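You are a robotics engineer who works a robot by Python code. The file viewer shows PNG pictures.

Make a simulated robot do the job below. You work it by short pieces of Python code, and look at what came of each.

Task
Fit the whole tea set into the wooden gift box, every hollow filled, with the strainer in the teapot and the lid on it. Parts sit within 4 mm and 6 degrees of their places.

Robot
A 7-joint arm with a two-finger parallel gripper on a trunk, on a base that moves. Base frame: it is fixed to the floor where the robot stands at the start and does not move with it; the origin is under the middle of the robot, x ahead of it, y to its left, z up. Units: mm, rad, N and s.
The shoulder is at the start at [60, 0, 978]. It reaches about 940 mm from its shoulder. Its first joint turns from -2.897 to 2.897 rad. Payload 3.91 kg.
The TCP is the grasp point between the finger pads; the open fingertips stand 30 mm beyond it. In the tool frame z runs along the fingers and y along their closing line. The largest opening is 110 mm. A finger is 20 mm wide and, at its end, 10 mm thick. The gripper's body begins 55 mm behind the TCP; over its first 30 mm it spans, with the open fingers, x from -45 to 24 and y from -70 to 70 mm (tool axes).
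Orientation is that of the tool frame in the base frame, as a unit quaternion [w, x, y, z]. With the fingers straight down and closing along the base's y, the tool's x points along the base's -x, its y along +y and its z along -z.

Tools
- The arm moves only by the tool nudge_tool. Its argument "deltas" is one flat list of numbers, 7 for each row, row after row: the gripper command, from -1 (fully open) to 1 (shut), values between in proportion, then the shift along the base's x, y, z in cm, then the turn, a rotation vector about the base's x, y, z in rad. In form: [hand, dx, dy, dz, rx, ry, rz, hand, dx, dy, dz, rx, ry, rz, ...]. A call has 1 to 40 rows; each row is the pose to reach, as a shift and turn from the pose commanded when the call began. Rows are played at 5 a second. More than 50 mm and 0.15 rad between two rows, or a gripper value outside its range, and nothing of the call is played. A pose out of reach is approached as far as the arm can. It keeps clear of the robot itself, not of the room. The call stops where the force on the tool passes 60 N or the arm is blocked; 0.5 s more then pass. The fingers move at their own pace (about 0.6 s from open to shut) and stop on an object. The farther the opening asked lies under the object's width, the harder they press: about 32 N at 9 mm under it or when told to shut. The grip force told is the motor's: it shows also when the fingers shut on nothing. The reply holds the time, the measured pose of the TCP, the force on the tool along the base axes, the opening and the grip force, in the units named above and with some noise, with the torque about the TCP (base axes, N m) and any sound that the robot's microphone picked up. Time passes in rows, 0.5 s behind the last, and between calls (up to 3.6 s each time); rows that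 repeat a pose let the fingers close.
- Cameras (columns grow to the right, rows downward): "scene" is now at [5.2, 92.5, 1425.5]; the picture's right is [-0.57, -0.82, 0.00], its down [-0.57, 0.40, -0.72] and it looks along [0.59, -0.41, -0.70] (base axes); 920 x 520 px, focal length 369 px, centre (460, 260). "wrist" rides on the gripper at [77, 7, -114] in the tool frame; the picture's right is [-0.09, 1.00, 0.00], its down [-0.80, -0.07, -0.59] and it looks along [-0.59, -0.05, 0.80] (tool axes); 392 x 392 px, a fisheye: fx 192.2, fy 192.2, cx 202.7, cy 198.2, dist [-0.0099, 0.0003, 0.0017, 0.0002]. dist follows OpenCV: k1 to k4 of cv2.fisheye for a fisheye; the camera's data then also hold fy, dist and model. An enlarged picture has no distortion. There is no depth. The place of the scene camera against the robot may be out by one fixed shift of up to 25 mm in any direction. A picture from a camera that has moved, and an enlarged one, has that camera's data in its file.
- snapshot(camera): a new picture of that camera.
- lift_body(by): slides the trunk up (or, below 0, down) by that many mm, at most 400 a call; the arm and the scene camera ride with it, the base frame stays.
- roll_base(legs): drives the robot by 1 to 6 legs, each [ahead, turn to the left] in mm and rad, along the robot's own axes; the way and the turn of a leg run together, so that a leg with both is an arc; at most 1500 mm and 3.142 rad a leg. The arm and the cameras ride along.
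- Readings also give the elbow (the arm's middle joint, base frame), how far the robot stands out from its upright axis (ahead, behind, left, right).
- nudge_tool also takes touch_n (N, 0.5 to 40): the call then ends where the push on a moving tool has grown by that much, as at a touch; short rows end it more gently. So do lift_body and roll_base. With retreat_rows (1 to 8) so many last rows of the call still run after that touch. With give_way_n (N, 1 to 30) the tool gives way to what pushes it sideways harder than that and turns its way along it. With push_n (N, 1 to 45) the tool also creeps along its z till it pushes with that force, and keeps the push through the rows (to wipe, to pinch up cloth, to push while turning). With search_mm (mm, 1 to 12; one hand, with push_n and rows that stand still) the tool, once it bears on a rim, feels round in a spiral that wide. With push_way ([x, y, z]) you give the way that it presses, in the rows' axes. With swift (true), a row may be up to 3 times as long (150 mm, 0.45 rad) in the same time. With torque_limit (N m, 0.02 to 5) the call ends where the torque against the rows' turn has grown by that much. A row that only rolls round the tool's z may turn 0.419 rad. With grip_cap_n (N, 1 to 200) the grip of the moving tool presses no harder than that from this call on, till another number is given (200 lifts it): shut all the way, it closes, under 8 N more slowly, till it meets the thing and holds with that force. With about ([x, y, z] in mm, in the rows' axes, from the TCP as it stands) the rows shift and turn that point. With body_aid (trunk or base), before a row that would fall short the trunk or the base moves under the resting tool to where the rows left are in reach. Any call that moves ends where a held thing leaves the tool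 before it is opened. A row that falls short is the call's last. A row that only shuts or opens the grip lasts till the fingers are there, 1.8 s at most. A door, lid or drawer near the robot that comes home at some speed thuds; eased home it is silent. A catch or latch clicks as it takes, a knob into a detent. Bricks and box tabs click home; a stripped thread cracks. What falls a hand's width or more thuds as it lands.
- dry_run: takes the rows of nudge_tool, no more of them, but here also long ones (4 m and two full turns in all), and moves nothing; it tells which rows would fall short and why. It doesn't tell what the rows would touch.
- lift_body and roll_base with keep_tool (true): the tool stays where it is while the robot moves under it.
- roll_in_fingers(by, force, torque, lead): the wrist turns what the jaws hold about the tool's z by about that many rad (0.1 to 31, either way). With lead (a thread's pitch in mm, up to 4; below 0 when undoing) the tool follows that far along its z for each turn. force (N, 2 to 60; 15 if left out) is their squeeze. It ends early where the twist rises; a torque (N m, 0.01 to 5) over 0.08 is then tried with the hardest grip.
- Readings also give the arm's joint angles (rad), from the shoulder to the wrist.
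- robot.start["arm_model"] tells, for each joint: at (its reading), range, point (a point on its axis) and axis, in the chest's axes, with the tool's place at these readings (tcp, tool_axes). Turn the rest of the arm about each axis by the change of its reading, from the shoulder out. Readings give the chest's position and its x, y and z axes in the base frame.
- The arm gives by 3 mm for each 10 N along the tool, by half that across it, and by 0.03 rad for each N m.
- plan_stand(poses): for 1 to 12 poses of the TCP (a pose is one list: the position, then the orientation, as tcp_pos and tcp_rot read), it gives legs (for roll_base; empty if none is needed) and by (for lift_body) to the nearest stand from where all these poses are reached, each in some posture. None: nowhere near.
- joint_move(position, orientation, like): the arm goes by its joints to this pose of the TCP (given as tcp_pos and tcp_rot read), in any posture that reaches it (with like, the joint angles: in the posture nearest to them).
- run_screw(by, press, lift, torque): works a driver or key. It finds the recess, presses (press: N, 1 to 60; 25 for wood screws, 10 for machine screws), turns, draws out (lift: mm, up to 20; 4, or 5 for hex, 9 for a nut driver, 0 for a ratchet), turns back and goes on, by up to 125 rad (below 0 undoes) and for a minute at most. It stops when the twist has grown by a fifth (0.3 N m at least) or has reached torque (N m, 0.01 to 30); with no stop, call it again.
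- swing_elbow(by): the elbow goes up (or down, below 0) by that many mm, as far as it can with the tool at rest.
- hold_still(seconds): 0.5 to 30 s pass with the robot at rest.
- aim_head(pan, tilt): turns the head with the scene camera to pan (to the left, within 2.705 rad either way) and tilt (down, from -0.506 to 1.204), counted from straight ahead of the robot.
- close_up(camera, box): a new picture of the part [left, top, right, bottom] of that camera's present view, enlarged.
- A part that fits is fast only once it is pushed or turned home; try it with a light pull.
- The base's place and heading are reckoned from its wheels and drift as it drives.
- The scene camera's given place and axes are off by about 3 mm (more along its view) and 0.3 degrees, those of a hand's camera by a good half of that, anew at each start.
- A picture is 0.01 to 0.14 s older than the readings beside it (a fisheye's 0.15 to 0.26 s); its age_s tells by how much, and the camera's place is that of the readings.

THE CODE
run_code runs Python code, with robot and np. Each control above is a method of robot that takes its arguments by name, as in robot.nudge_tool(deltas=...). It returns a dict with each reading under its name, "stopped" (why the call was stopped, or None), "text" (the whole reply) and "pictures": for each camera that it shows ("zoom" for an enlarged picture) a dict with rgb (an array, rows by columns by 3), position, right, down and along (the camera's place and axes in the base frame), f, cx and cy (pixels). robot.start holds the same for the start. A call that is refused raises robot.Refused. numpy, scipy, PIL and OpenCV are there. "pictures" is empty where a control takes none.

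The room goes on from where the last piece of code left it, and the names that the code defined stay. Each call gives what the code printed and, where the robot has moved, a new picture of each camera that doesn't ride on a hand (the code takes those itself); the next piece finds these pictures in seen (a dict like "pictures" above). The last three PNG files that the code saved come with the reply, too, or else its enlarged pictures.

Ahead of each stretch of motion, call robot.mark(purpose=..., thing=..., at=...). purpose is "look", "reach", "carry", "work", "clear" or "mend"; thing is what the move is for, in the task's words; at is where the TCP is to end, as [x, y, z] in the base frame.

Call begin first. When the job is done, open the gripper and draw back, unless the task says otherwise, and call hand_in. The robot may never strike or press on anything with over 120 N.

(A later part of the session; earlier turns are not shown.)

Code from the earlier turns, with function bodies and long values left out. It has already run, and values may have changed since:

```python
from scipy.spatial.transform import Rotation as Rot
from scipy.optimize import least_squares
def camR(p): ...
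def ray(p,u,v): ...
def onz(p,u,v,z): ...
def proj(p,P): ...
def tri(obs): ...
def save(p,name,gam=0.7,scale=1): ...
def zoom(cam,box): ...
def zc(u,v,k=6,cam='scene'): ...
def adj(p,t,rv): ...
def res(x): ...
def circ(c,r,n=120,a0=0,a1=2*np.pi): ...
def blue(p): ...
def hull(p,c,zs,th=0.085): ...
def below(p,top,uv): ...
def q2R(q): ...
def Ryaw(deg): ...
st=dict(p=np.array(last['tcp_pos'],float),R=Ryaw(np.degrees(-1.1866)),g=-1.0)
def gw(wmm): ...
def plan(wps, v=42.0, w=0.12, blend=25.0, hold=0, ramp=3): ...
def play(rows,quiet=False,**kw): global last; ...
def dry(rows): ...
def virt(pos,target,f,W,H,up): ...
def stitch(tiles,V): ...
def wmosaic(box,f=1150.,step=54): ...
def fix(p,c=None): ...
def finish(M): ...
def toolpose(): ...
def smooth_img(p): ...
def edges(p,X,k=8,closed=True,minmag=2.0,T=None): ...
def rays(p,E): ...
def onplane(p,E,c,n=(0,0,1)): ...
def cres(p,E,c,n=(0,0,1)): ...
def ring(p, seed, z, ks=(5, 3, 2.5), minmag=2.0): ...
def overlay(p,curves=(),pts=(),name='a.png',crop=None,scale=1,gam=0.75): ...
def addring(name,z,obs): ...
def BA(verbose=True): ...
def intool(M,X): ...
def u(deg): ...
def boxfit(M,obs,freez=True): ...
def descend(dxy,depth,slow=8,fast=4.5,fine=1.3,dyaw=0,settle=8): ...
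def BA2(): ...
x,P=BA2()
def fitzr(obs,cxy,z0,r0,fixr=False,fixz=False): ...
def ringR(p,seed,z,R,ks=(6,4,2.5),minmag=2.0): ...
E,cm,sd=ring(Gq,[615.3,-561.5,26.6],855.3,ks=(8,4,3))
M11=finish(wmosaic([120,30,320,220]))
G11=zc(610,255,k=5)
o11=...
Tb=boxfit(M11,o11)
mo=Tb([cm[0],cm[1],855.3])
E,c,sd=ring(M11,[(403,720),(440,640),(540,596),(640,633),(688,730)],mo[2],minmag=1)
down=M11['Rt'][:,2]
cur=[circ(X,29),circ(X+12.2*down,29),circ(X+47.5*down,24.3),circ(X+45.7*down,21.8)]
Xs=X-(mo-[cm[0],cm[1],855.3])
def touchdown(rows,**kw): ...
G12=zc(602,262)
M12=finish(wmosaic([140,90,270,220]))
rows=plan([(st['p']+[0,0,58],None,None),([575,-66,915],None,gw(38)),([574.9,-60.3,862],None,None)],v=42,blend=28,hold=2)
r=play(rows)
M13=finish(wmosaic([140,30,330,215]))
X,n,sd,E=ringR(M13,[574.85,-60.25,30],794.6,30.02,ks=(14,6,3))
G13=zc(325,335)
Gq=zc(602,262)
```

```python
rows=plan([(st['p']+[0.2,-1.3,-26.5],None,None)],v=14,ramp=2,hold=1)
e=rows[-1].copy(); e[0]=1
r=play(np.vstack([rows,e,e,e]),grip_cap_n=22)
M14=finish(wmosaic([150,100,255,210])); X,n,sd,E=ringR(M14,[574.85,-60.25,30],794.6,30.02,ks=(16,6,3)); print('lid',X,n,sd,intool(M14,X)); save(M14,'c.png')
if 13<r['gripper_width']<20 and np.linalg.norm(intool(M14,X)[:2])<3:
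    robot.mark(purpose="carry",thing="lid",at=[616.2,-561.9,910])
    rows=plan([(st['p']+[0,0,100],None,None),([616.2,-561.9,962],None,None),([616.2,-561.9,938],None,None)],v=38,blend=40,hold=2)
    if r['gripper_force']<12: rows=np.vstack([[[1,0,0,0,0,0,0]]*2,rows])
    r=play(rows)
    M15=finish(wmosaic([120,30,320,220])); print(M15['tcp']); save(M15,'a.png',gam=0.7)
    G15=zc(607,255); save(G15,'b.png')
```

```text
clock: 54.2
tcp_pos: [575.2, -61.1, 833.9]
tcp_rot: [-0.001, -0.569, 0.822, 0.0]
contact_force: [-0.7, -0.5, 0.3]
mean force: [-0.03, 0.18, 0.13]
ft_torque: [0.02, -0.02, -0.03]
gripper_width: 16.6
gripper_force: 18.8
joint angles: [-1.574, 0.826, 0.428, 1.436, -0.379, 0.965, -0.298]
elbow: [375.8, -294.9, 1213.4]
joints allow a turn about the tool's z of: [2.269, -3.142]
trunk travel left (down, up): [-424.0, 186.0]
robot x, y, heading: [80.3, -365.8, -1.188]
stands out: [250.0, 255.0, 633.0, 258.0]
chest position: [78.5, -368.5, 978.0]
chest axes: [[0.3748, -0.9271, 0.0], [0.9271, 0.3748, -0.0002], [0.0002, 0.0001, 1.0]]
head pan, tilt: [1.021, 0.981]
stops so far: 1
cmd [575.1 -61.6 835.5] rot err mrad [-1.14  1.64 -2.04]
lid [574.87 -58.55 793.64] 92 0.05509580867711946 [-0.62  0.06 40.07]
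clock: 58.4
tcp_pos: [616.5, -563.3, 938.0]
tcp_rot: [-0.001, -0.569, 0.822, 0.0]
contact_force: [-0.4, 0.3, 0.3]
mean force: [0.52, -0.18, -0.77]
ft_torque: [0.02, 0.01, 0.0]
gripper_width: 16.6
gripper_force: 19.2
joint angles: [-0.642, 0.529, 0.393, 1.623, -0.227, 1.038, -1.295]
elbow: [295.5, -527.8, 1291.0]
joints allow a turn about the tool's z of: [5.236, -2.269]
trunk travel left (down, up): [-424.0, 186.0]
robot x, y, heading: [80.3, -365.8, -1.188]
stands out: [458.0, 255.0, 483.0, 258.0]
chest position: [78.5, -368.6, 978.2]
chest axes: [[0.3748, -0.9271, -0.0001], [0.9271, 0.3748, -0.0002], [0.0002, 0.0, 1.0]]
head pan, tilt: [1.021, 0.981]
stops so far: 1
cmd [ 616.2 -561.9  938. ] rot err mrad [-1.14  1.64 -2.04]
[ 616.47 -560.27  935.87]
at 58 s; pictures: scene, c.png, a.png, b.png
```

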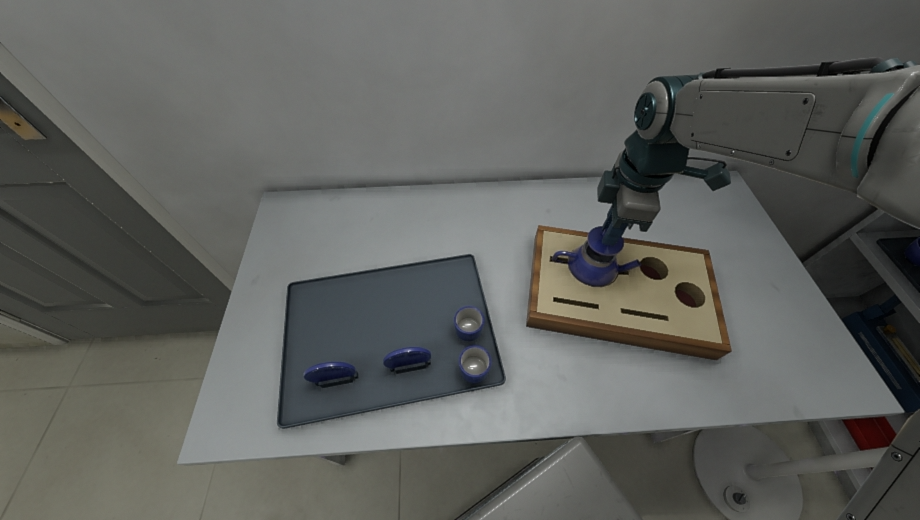

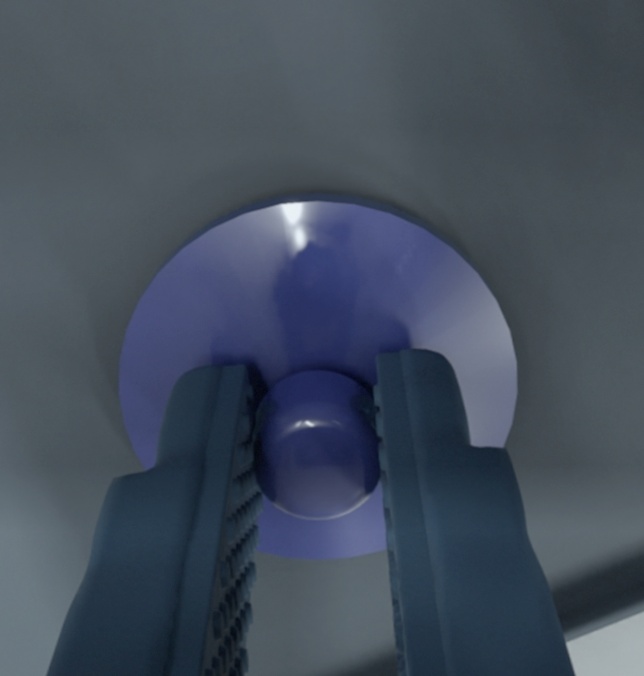

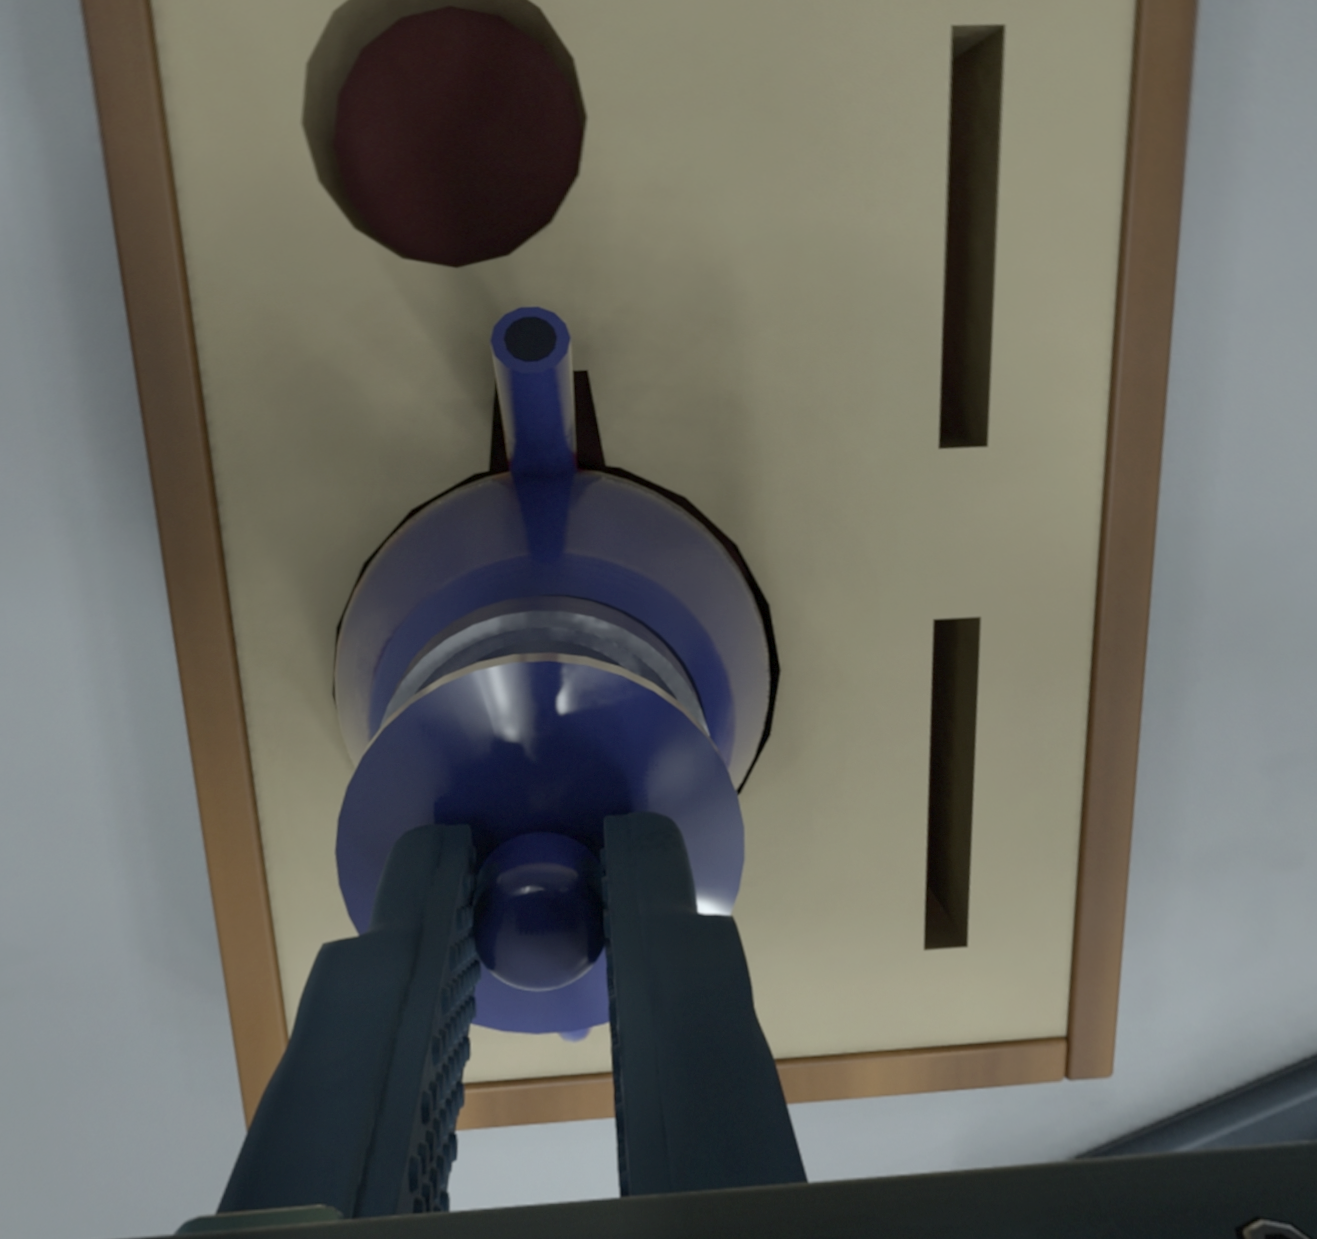

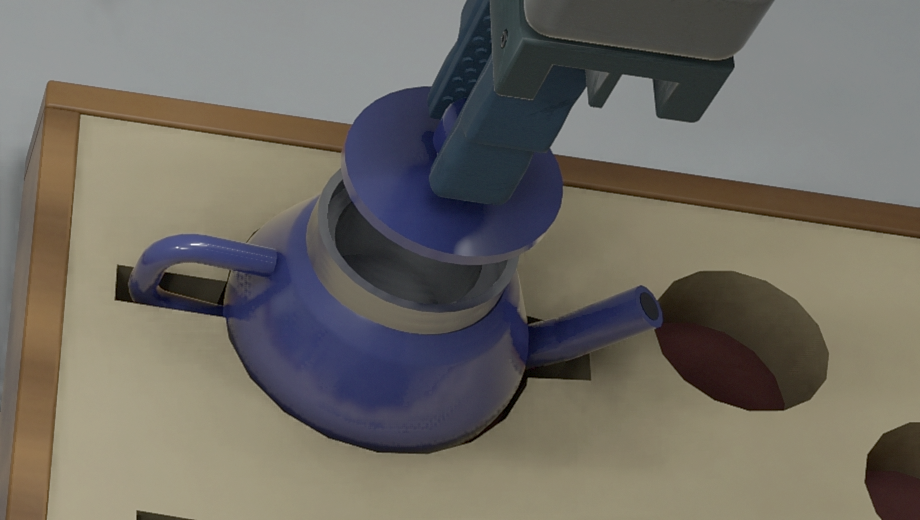

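```python
def fitxy(p,E,z,R,c0):
    s=least_squares(lambda q:cres(fix(p),np.array(E,float),[q[0],q[1],z,R]),c0[:2],loss='soft_l1',f_scale=0.2); return s.x,float(s.fun.std())
o15=dict(a=(924,949.5),b=(968,946),c=(933.5,619.5),d=(981,617),e=(939,448),f=(987,446),g=(952,26),h=(1006,24.5),FL=(1067,1036),sp4=(587,370.5))
Tb=boxfit(M15,o15); s_=Tb([616.2,-561.9,867.5]); print('nominal strainer in M15',s_)
print('direct',fitxy(M15,[(385,712),(420,661),(470,626),(545,610),(620,626),(670,660),(700,703)],s_[2],29,s_))
print('direct low',fitxy(M15,[(470,611),(545,596),(620,611),(670,648)],s_[2]-12.2,29,s_))
X,n,sd,E=ringR(M15,[(336,850),(542,660),(745,838),(545,1033)],M15['tcp'][2]-40,30.02,ks=(4,3,2.5)); print('lid',X,n,sd,intool(M15,X))
print('scene strainer',fitxy(G15,[(317,215),(335,260),(380,297),(440,312),(490,299),(515,268),(330,180)],867.5,29,s_))
Xs=X-(s_-[616.2,-561.9,867.5]); print('lid in scene frame',Xs)
for dz in (0,-1.5): print(ring(G15,[(343,155),(400,89),(562,195),(480,257),(380,220)],Xs[2]+dz,ks=(3,2.5))[1:])
```

```text
box shift [-1.25  0.3  -0.69  0.04] res [ 0.36 -0.15 -0.37  0.38  0.5  -0.17 -0.29  0.18  0.5   0.08  1.11  0.7   0.05 -1.09 -1.07  0.18 -1.03 -0.5   0.19  0.42 -0.07]
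nominal strainer in M15 [ 614.96 -561.54  866.81]
direct (array([ 616.1 , -560.68]), 0.04830297805992796)
direct low (array([ 616.21, -560.41]), 0.197914219865437)
lid [ 616.61 -559.56  895.41] 92 0.05944454914426448 [-0.77  0.01 40.46]
scene strainer (array([ 618.17, -561.37]), 0.23315551371020055)
lid in scene frame [ 617.85 -559.92  896.1 ]
(array([ 618.23, -562.17,   29.91]), 0.10436609267804031)
(array([ 619.23, -563.09,   30.  ]), 0.10468005607749963)
at 58 s; pictures: none, as the robot has not moved
```

```python
r=touchdown(descend([-0.4,-0.8],31,slow=14,fast=4.5,fine=1.6),touch_n=5)
G16=zc(602,262); save(G16,'b.png')
M16=finish(wmosaic([140,70,270,220])); save(M16,'a.png')
```

```text
clock: 61.2
tcp_pos: [616.1, -562.6, 910.4]
tcp_rot: [-0.001, -0.569, 0.822, 0.0]
contact_force: [-0.4, -0.7, -0.1]
ft_torque: [-0.02, -0.03, 0.0]
gripper_width: 16.6
gripper_force: 18.5
joint angles: [-0.646, 0.559, 0.386, 1.655, -0.243, 0.977, -1.281]
elbow: [308.9, -532.5, 1279.5]
joints allow a turn about the tool's z of: [5.236, -2.269]
trunk travel left (down, up): [-424.0, 186.0]
robot x, y, heading: [80.3, -365.8, -1.188]
stands out: [458.0, 255.0, 483.0, 258.0]
chest position: [78.4, -368.6, 978.2]
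chest axes: [[0.3748, -0.9271, 0.0], [0.9271, 0.3748, -0.0002], [0.0001, 0.0, 1.0]]
head pan, tilt: [1.021, 0.981]
stops so far: 1
stopped in row 12: the force on the tool changed by as much as was asked; the commanded pose now lies on the row's line, as far along as the tool got
cmd [ 616.1 -562.6  910.4] rot err mrad [0. 0. 0.]
rows 13 went down 27.600000000000023
at 61 s; pictures: scene, b.png, a.png
```

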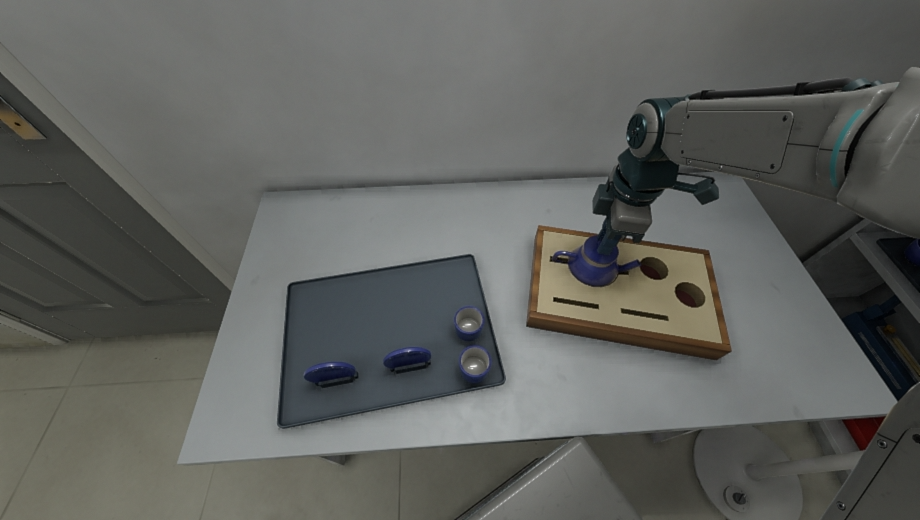

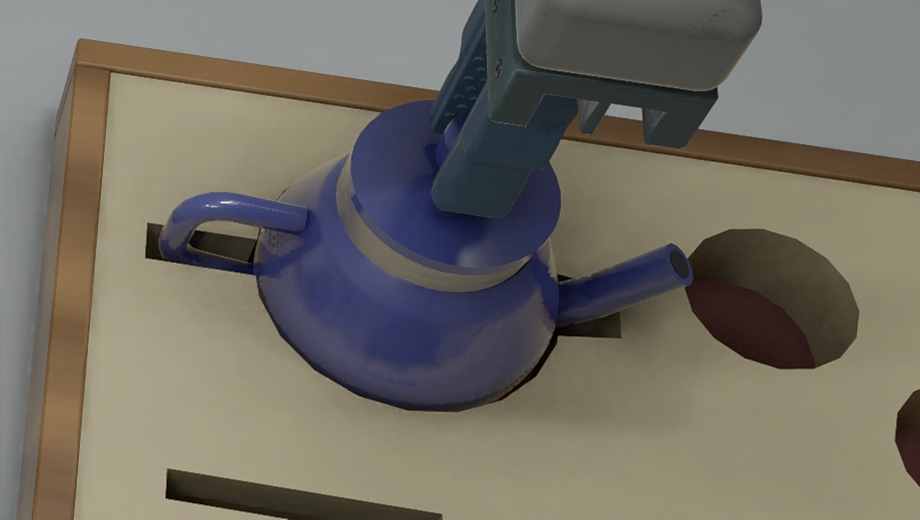

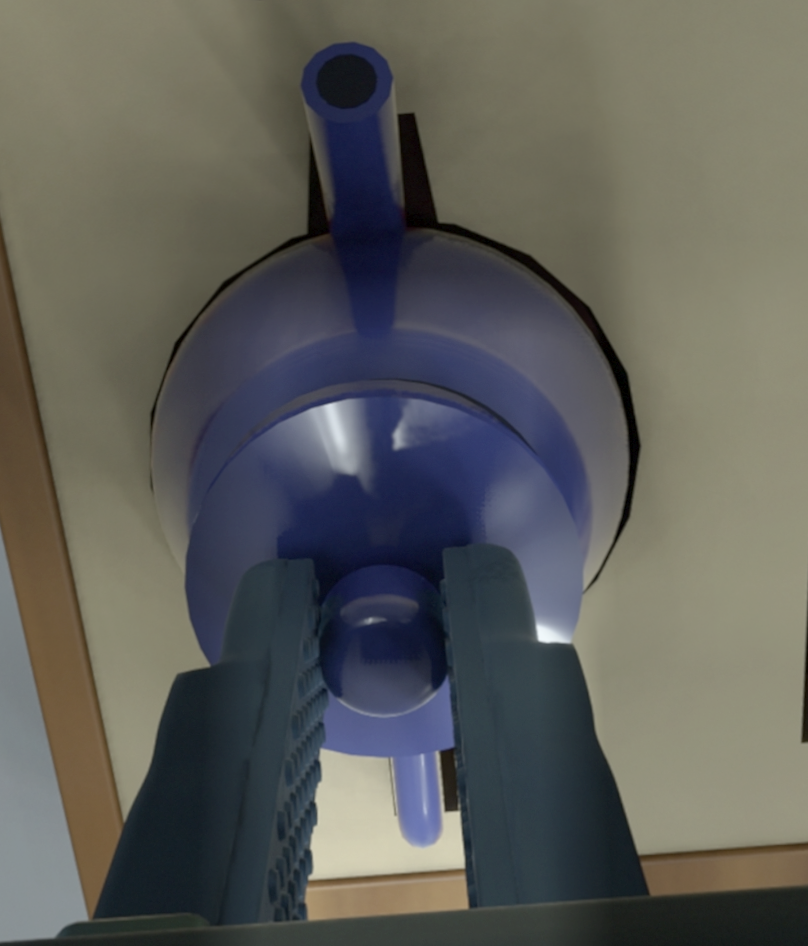

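```python
robot.mark(purpose="clear",thing="lid",at=[616,-562,945])
r=play([[gw(36),0,0,0,0,0,0]],quiet=True); print(r['gripper_width'],r['contact_force'])
assert r['gripper_width']>28
c1=P['cup1i']
robot.mark(purpose="reach",thing="cup",at=[float(c1[0]),float(c1[1]),848])
rows=plan([(st['p']+[0,0,42],None,None),([c1[0],c1[1]-5,915],Ryaw(40),gw(72)),([c1[0],c1[1],876],None,None)],v=40,blend=24,hold=2)
r=play(rows)
M17=finish(wmosaic([140,60,330,215])); print(M17['tcp']); save(M17,'a.png',gam=0.7)
X,n,sd,E=ringR(M17,[c1[0],c1[1],22],c1[2],21.98,ks=(12,6,3)); print('cup',X,n,sd,X-M17['tcp'],intool(M17,X))
G17=zc(470,335); save(G17,'b.png',gam=0.6)
Gq=zc(602,262); save(Gq,'c.png')
```

```text
35.9 [0.1, -0.3, 0.0]
clock: 64.5
tcp_pos: [542.4, -312.8, 877.0]
tcp_rot: [0.001, -0.341, 0.94, 0.0]
contact_force: [-0.4, 0.2, 1.1]
mean force: [0.06, 0.15, -0.16]
ft_torque: [0.01, -0.03, -0.02]
gripper_width: 71.5
gripper_force: 0.0
joint angles: [-1.117, 0.436, 0.384, 1.977, -0.229, 0.766, -0.246]
elbow: [295.9, -421.6, 1307.0]
joints allow a turn about the tool's z of: [3.665, -3.491]
trunk travel left (down, up): [-424.0, 186.0]
robot x, y, heading: [80.3, -365.8, -1.188]
stands out: [250.0, 255.0, 498.0, 258.0]
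chest position: [78.5, -368.5, 978.2]
chest axes: [[0.3748, -0.9271, 0.0], [0.9271, 0.3748, -0.0003], [0.0003, 0.0001, 1.0]]
head pan, tilt: [1.021, 0.981]
stops so far: 1
cmd [ 542.44 -315.28  876.  ] rot err mrad [ 0.68 -1.88 -2.13]
[ 543.14 -314.07  875.97]
cup [ 542.83 -315.01  828.31] 120 0.041720338437358916 [ -0.31  -0.94 -47.66] [ 0.83 -0.56 47.66]
at 65 s; pictures: scene, a.png, b.png, c.png
```

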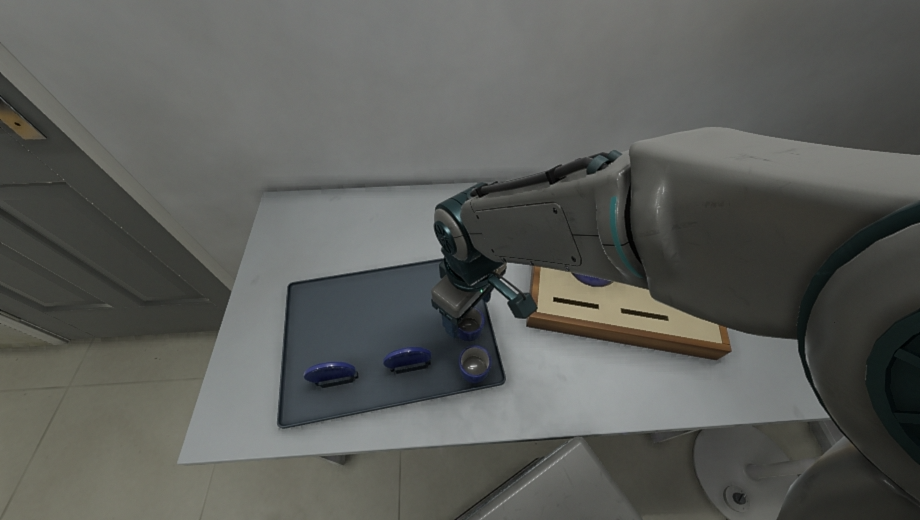

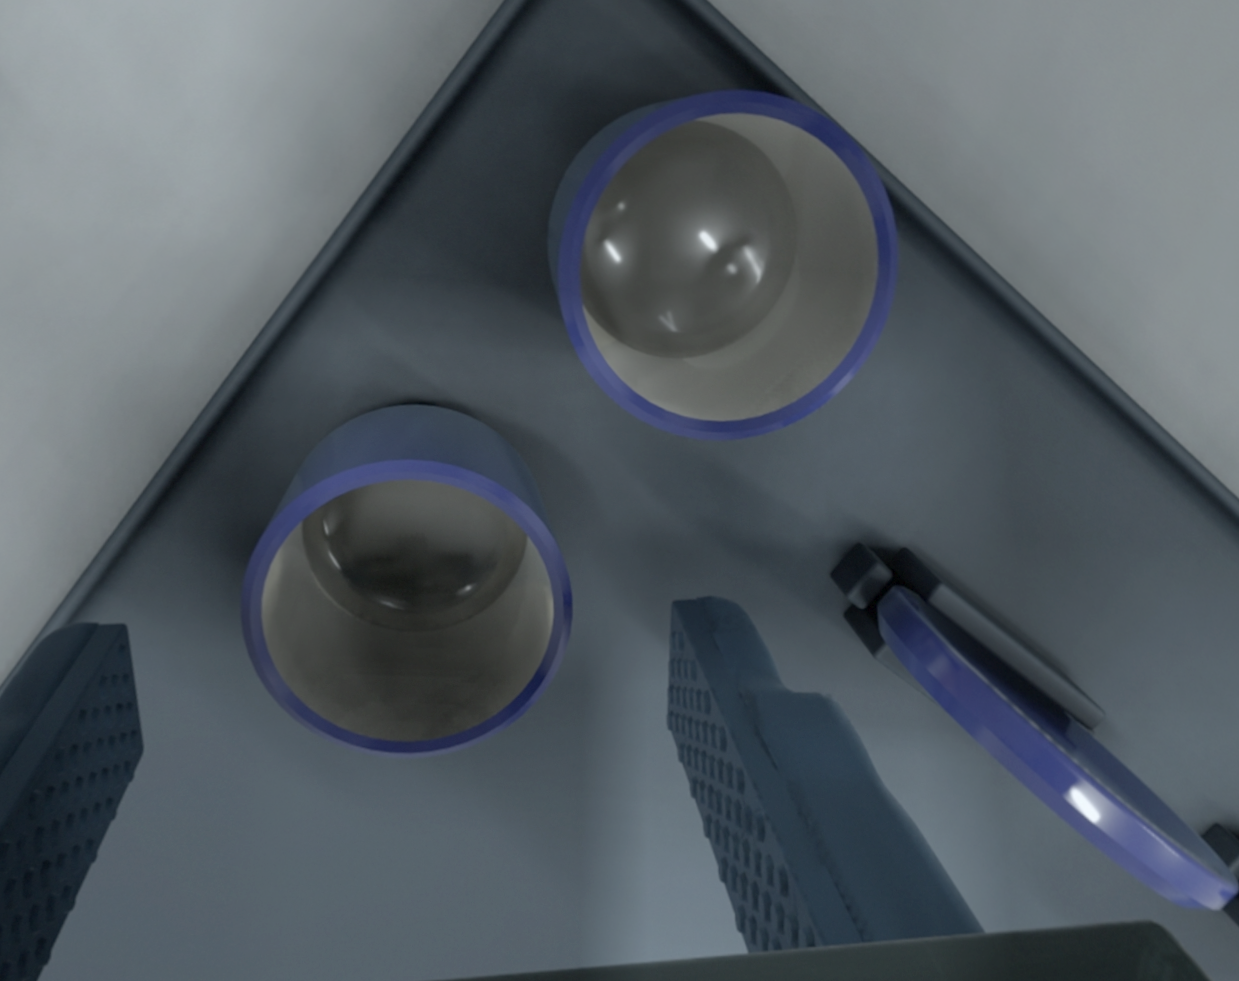

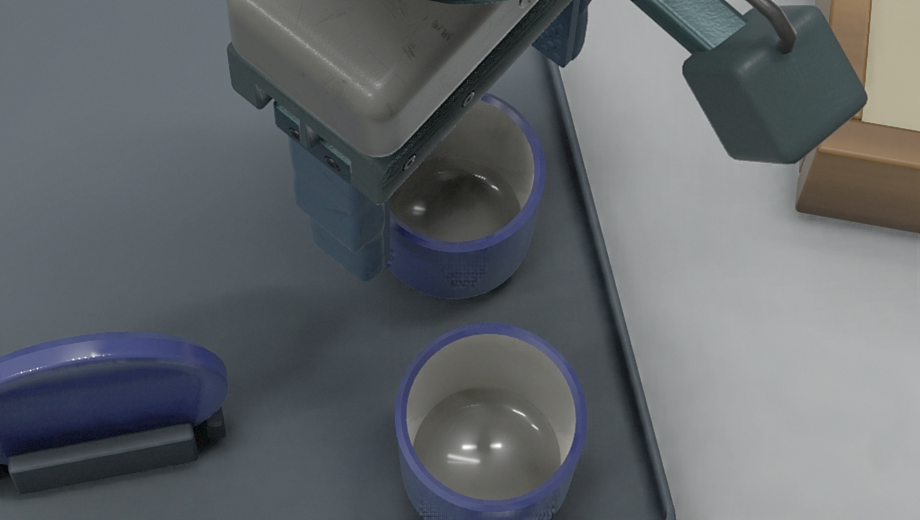

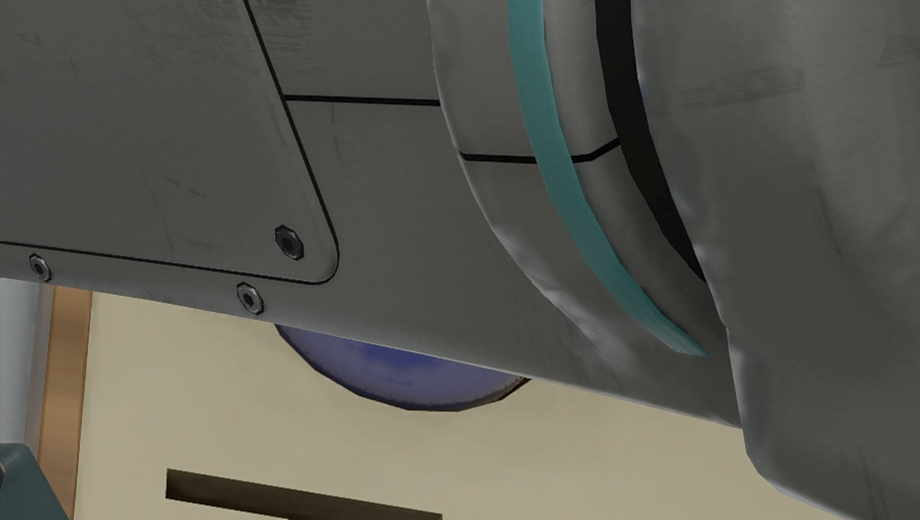

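```python
rows=plan([(st['p']+[-0.5,-0.8,-28.6],None,None)],v=14,ramp=2,hold=1)
e=rows[-1].copy(); e[0]=1
r=play(np.vstack([rows,e,e,e]),grip_cap_n=22)
M18=finish(wmosaic([150,110,255,215])); X,n,sd,E=ringR(M18,[c1[0],c1[1],22],c1[2],21.98,ks=(16,6,3)); ct=intool(M18,X); print('cup',X,n,sd,ct); save(M18,'c.png')
hB=P['hB']
if 45<r['gripper_width']<52 and np.linalg.norm(ct[:2])<3:
    tg=np.r_[hB[:2],0]-np.r_[st['R'].apply(ct)[:2],0]
    robot.mark(purpose="carry",thing="cup",at=[float(tg[0]),float(tg[1]),857])
    rows=plan([(st['p']+[-3,0,82],None,None),(tg+[0,0,930],None,None),(tg+[0,0,902],None,None)],v=38,blend=35,hold=3)
    if r['gripper_force']<12: rows=np.vstack([[[1,0,0,0,0,0,0]]*2,rows])
    r=play(rows)
    M19=finish(wmosaic([90,50,310,220])); print(M19['tcp']); save(M19,'a.png',gam=0.7)
    G19=zc(690,290); save(G19,'b.png')
```

```text
clock: 67.2
tcp_pos: [541.5, -315.9, 848.1]
tcp_rot: [0.0, -0.341, 0.94, -0.001]
contact_force: [-0.1, 0.3, 0.6]
mean force: [-0.23, -0.1, 0.19]
ft_torque: [0.01, 0.02, -0.01]
gripper_width: 48.1
gripper_force: 19.1
joint angles: [-1.129, 0.489, 0.363, 1.998, -0.262, 0.7, -0.225]
elbow: [312.1, -421.1, 1295.7]
joints allow a turn about the tool's z of: [3.84, -3.491]
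trunk travel left (down, up): [-424.0, 186.0]
robot x, y, heading: [80.3, -365.8, -1.188]
stands out: [250.0, 255.0, 498.0, 258.0]
chest position: [78.4, -368.5, 978.2]
chest axes: [[0.3748, -0.9271, 0.0], [0.9271, 0.3748, -0.0002], [0.0002, 0.0001, 1.0]]
head pan, tilt: [1.021, 0.981]
stops so far: 1
cmd [ 541.94 -316.08  847.4 ] rot err mrad [-1.88 -0.68 -2.13]
cup [ 539.87 -317.27  835.4 ] 101 0.1702469542866141 [ 1.87  0.73 11.75]
clock: 70.9
tcp_pos: [530.9, -706.8, 903.8]
tcp_rot: [0.001, -0.341, 0.94, 0.0]
contact_force: [0.0, 0.0, 0.1]
mean force: [0.13, 0.13, -0.93]
ft_torque: [0.0, -0.01, -0.01]
gripper_width: 48.1
gripper_force: 18.6
joint angles: [-0.436, 0.506, 0.222, 1.738, -0.134, 0.911, -1.169]
elbow: [265.5, -566.4, 1290.3]
joints allow a turn about the tool's z of: [5.061, -2.618]
trunk travel left (down, up): [-424.0, 186.0]
robot x, y, heading: [80.3, -365.8, -1.188]
stands out: [543.0, 255.0, 350.0, 258.0]
chest position: [78.5, -368.6, 978.2]
chest axes: [[0.3748, -0.9271, -0.0001], [0.9271, 0.3748, -0.0002], [0.0002, 0.0, 1.0]]
head pan, tilt: [1.021, 0.981]
stops so far: 1
cmd [ 530.39 -706.63  902.  ] rot err mrad [ 0.68 -1.88 -2.13]
[ 531.19 -706.63  902.7 ]
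at 71 s; pictures: scene, c.png, a.png, b.png
```

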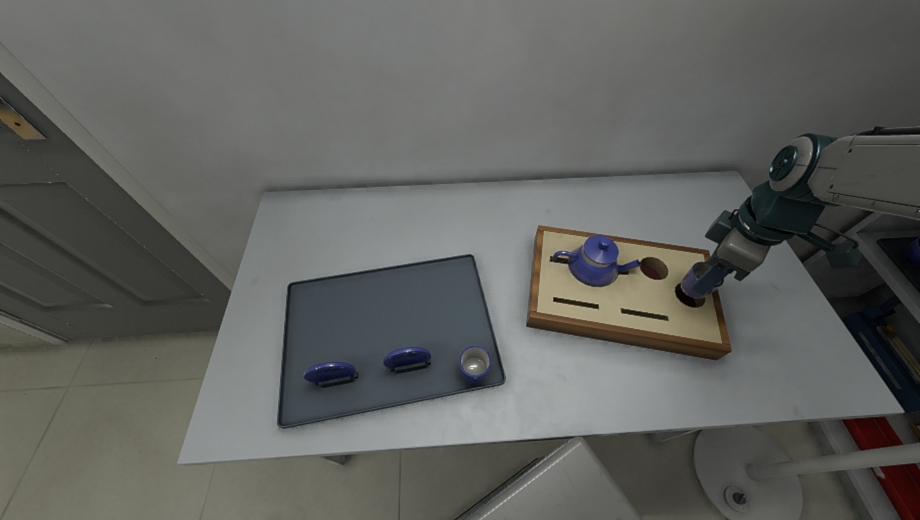

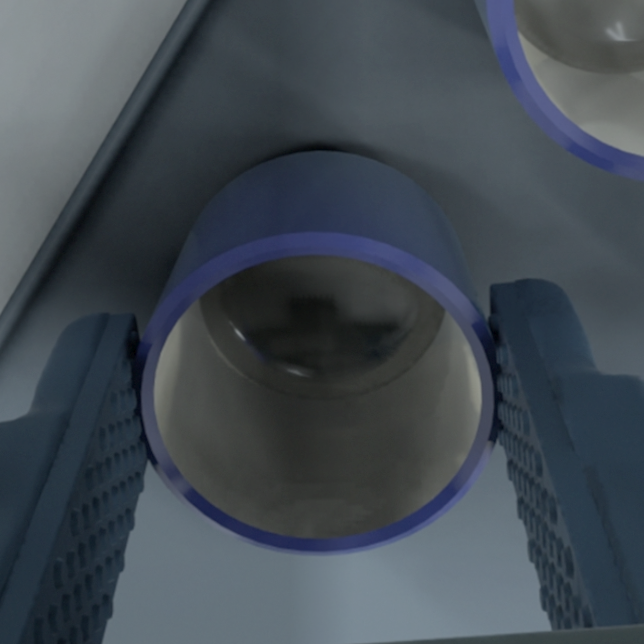

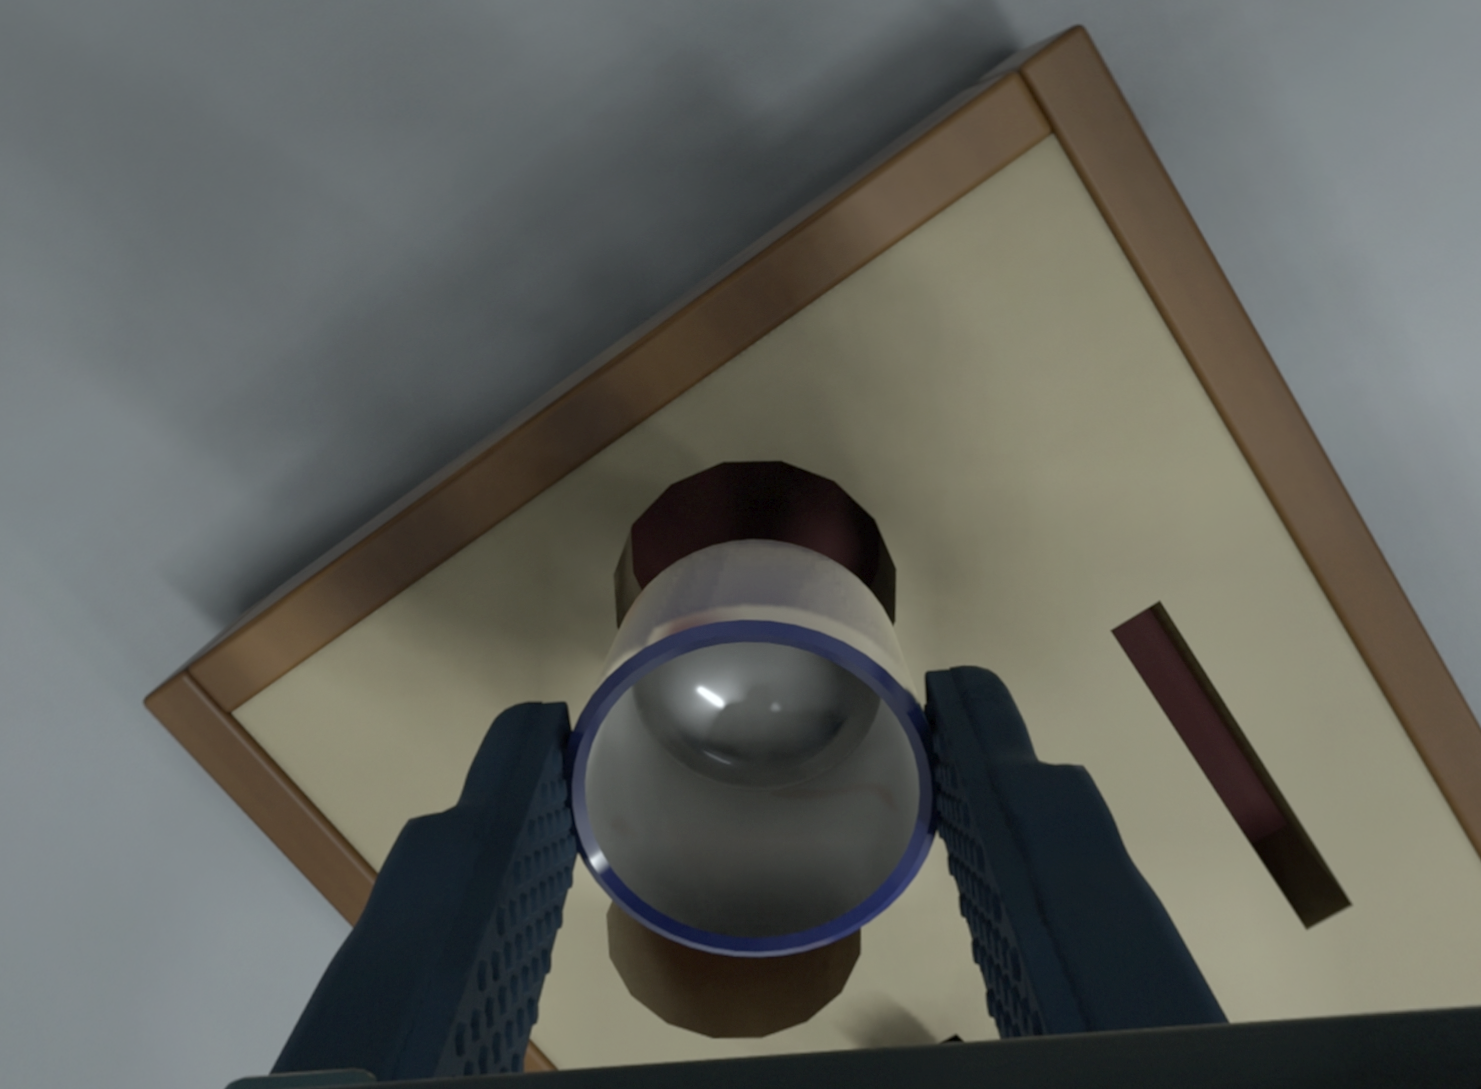

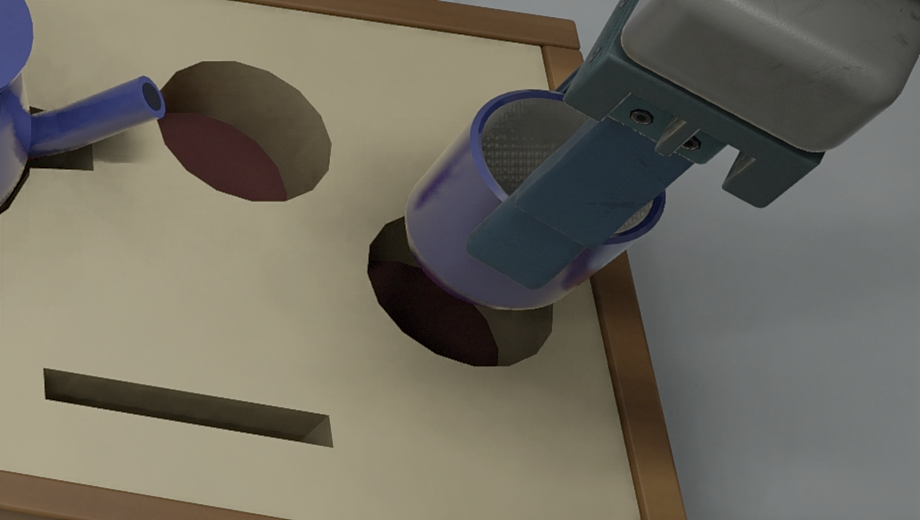

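```python
o19=dict(e=(1307,929),f=(1352,905),g=(1111,630),h=(1160,600),BR=(232,712))
Tb=boxfit(M19,o19); h_=Tb(P['hB'][:3]); print('hollow by box',h_)
E,c,sd=ring(M19,[h_[0],h_[1],25.65],h_[2],ks=(5,4)); E=E[E[:,1]<620]; print('direct',c,fitxy(M19,E,h_[2],25.65,h_))
X,n,sd,E=ringR(M19,[(585,790),(752,642),(920,785),(752,937)],M19['tcp'][2]-19,21.98,ks=(4,3,2.5)); print('cup',X,n,sd,intool(M19,X))
down=M19['Rt'][:,2]; print('axis',1000*down,'at 30 below rim',X+30*down)
print('outer',ring(M19,[X[0],X[1],24.7],X[2],ks=(3,2.5))[1:])
Xs=X-(h_-P['hB'][:3]); print('cup in scene frame',Xs)
overlay(G19,[circ(Xs,21.98),circ(Xs,24.7),circ(Xs+40*down,23),circ(P['hB'],25.65)],crop=[350,70,690,390],scale=3,name='b.png')
overlay(M19,[circ(X,21.98),circ(X,24.7),circ(X+40*down,23),circ(h_,25.65)],crop=[540,440,960,980],scale=1.8,name='a.png')
```

```text
box shift [-0.64 -0.83 -0.66  0.11] res [-0.82 -0.31  0.93 -0.51  0.07 -0.07  0.04  0.95 -0.22 -0.14 -0.07]
hollow by box [ 527.96 -708.1   821.21]
direct [ 527.96 -708.12   25.7 ] (array([ 527.89, -708.19]), 0.14936206738740138)
cup [ 531.84 -706.    884.15] 120 0.0913637620589454 [-0.9   0.07 18.56]
axis [    0.05    -0.04 -1000.  ] at 30 below rim [ 531.84 -706.    854.15]
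outer (array([ 531.88, -705.94,   25.02]), 0.11620033024405911)
cup in scene frame [ 532.36 -705.17  884.8 ]
at 71 s; pictures: b.png, a.png
```

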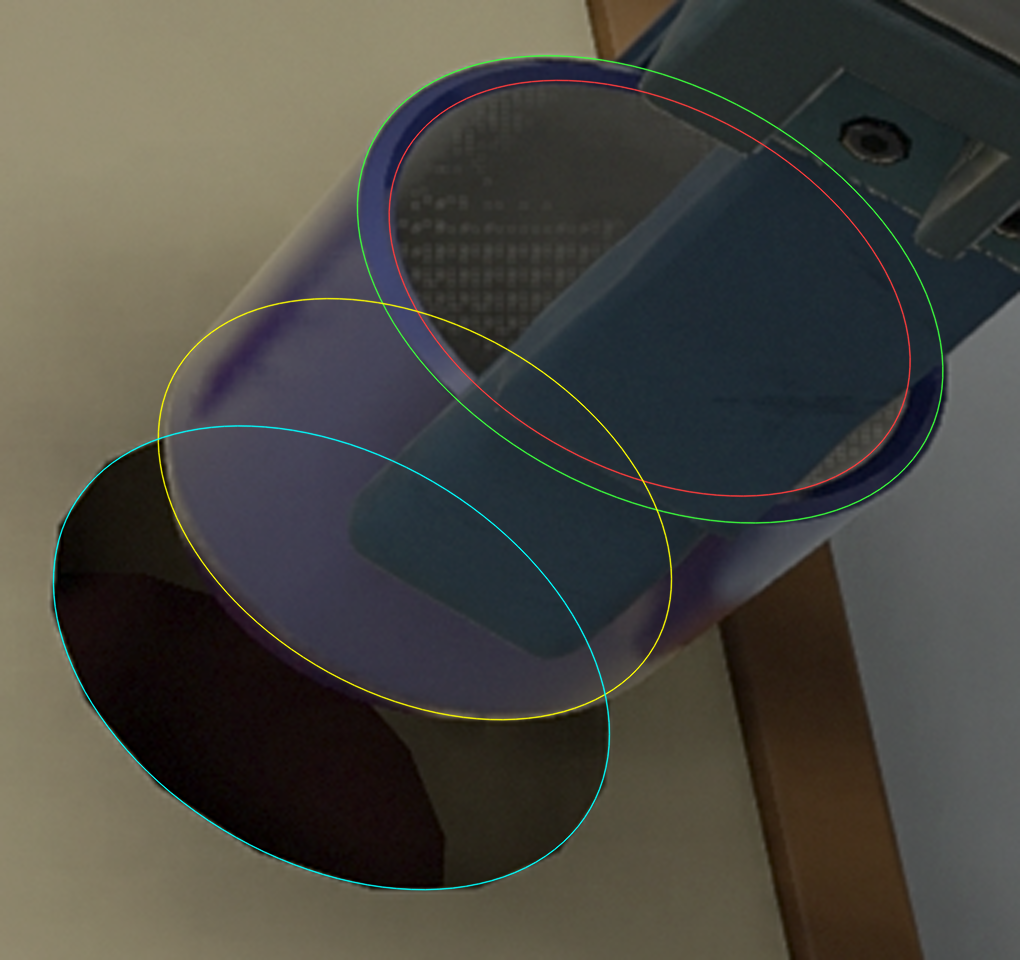

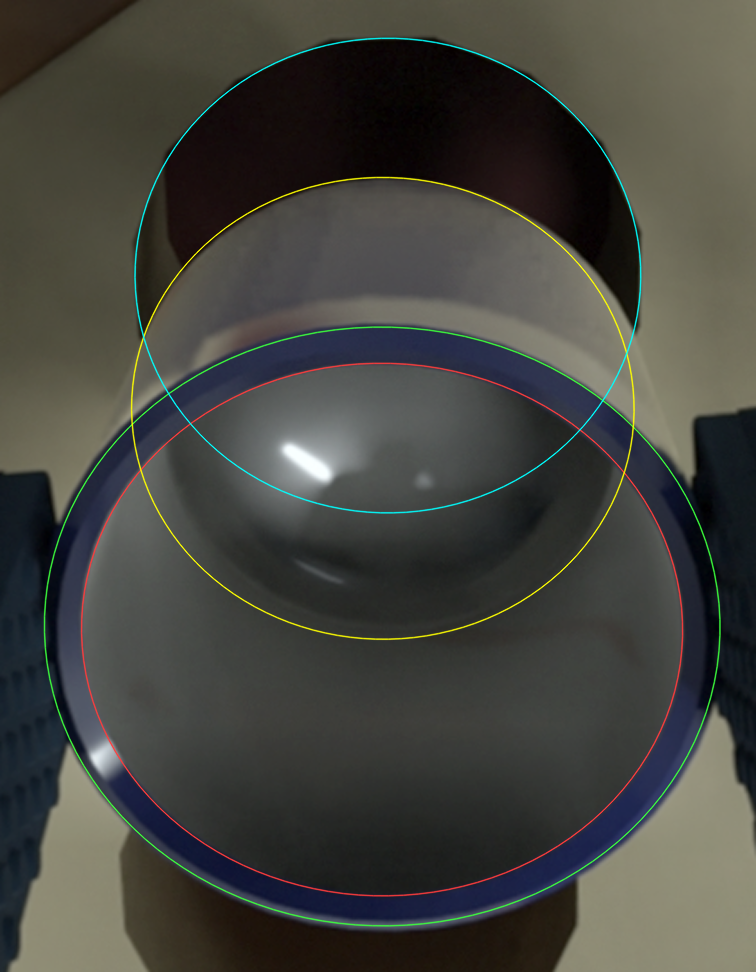

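```python
robot.mark(purpose="carry",thing="cup",at=[526.5,-708.5,856])
r=touchdown(descend([-3.9,-1.9],50.5,slow=10,fast=4.6,fine=1.5,settle=9),touch_n=4)
G20=zc(690,290); save(G20,'b.png')
M20=finish(wmosaic([90,50,310,220])); save(M20,'a.png')
```

```text
clock: 74.6
tcp_pos: [524.0, -708.6, 855.7]
tcp_rot: [0.0, -0.341, 0.94, -0.001]
contact_force: [-1.0, 0.4, 1.3]
ft_torque: [0.01, 0.03, -0.01]
gripper_width: 48.1
gripper_force: 18.3
joint angles: [-0.436, 0.571, 0.209, 1.787, -0.157, 0.799, -1.157]
elbow: [278.7, -579.8, 1276.4]
joints allow a turn about the tool's z of: [5.061, -2.618]
trunk travel left (down, up): [-424.0, 186.0]
robot x, y, heading: [80.3, -365.8, -1.188]
stands out: [543.0, 255.0, 345.0, 258.0]
chest position: [78.4, -368.6, 978.2]
chest axes: [[0.3748, -0.9271, 0.0], [0.9271, 0.3748, -0.0001], [0.0001, 0.0, 1.0]]
head pan, tilt: [1.021, 0.981]
stops so far: 1
stopped in row 16: the force on the tool changed by as much as was asked; the commanded pose now lies on the row's line, as far along as the tool got
cmd [ 524.  -708.6  855.7] rot err mrad [0. 0. 0.]
rows 16 went down 46.299999999999955
at 75 s; pictures: scene, b.png, a.png
```

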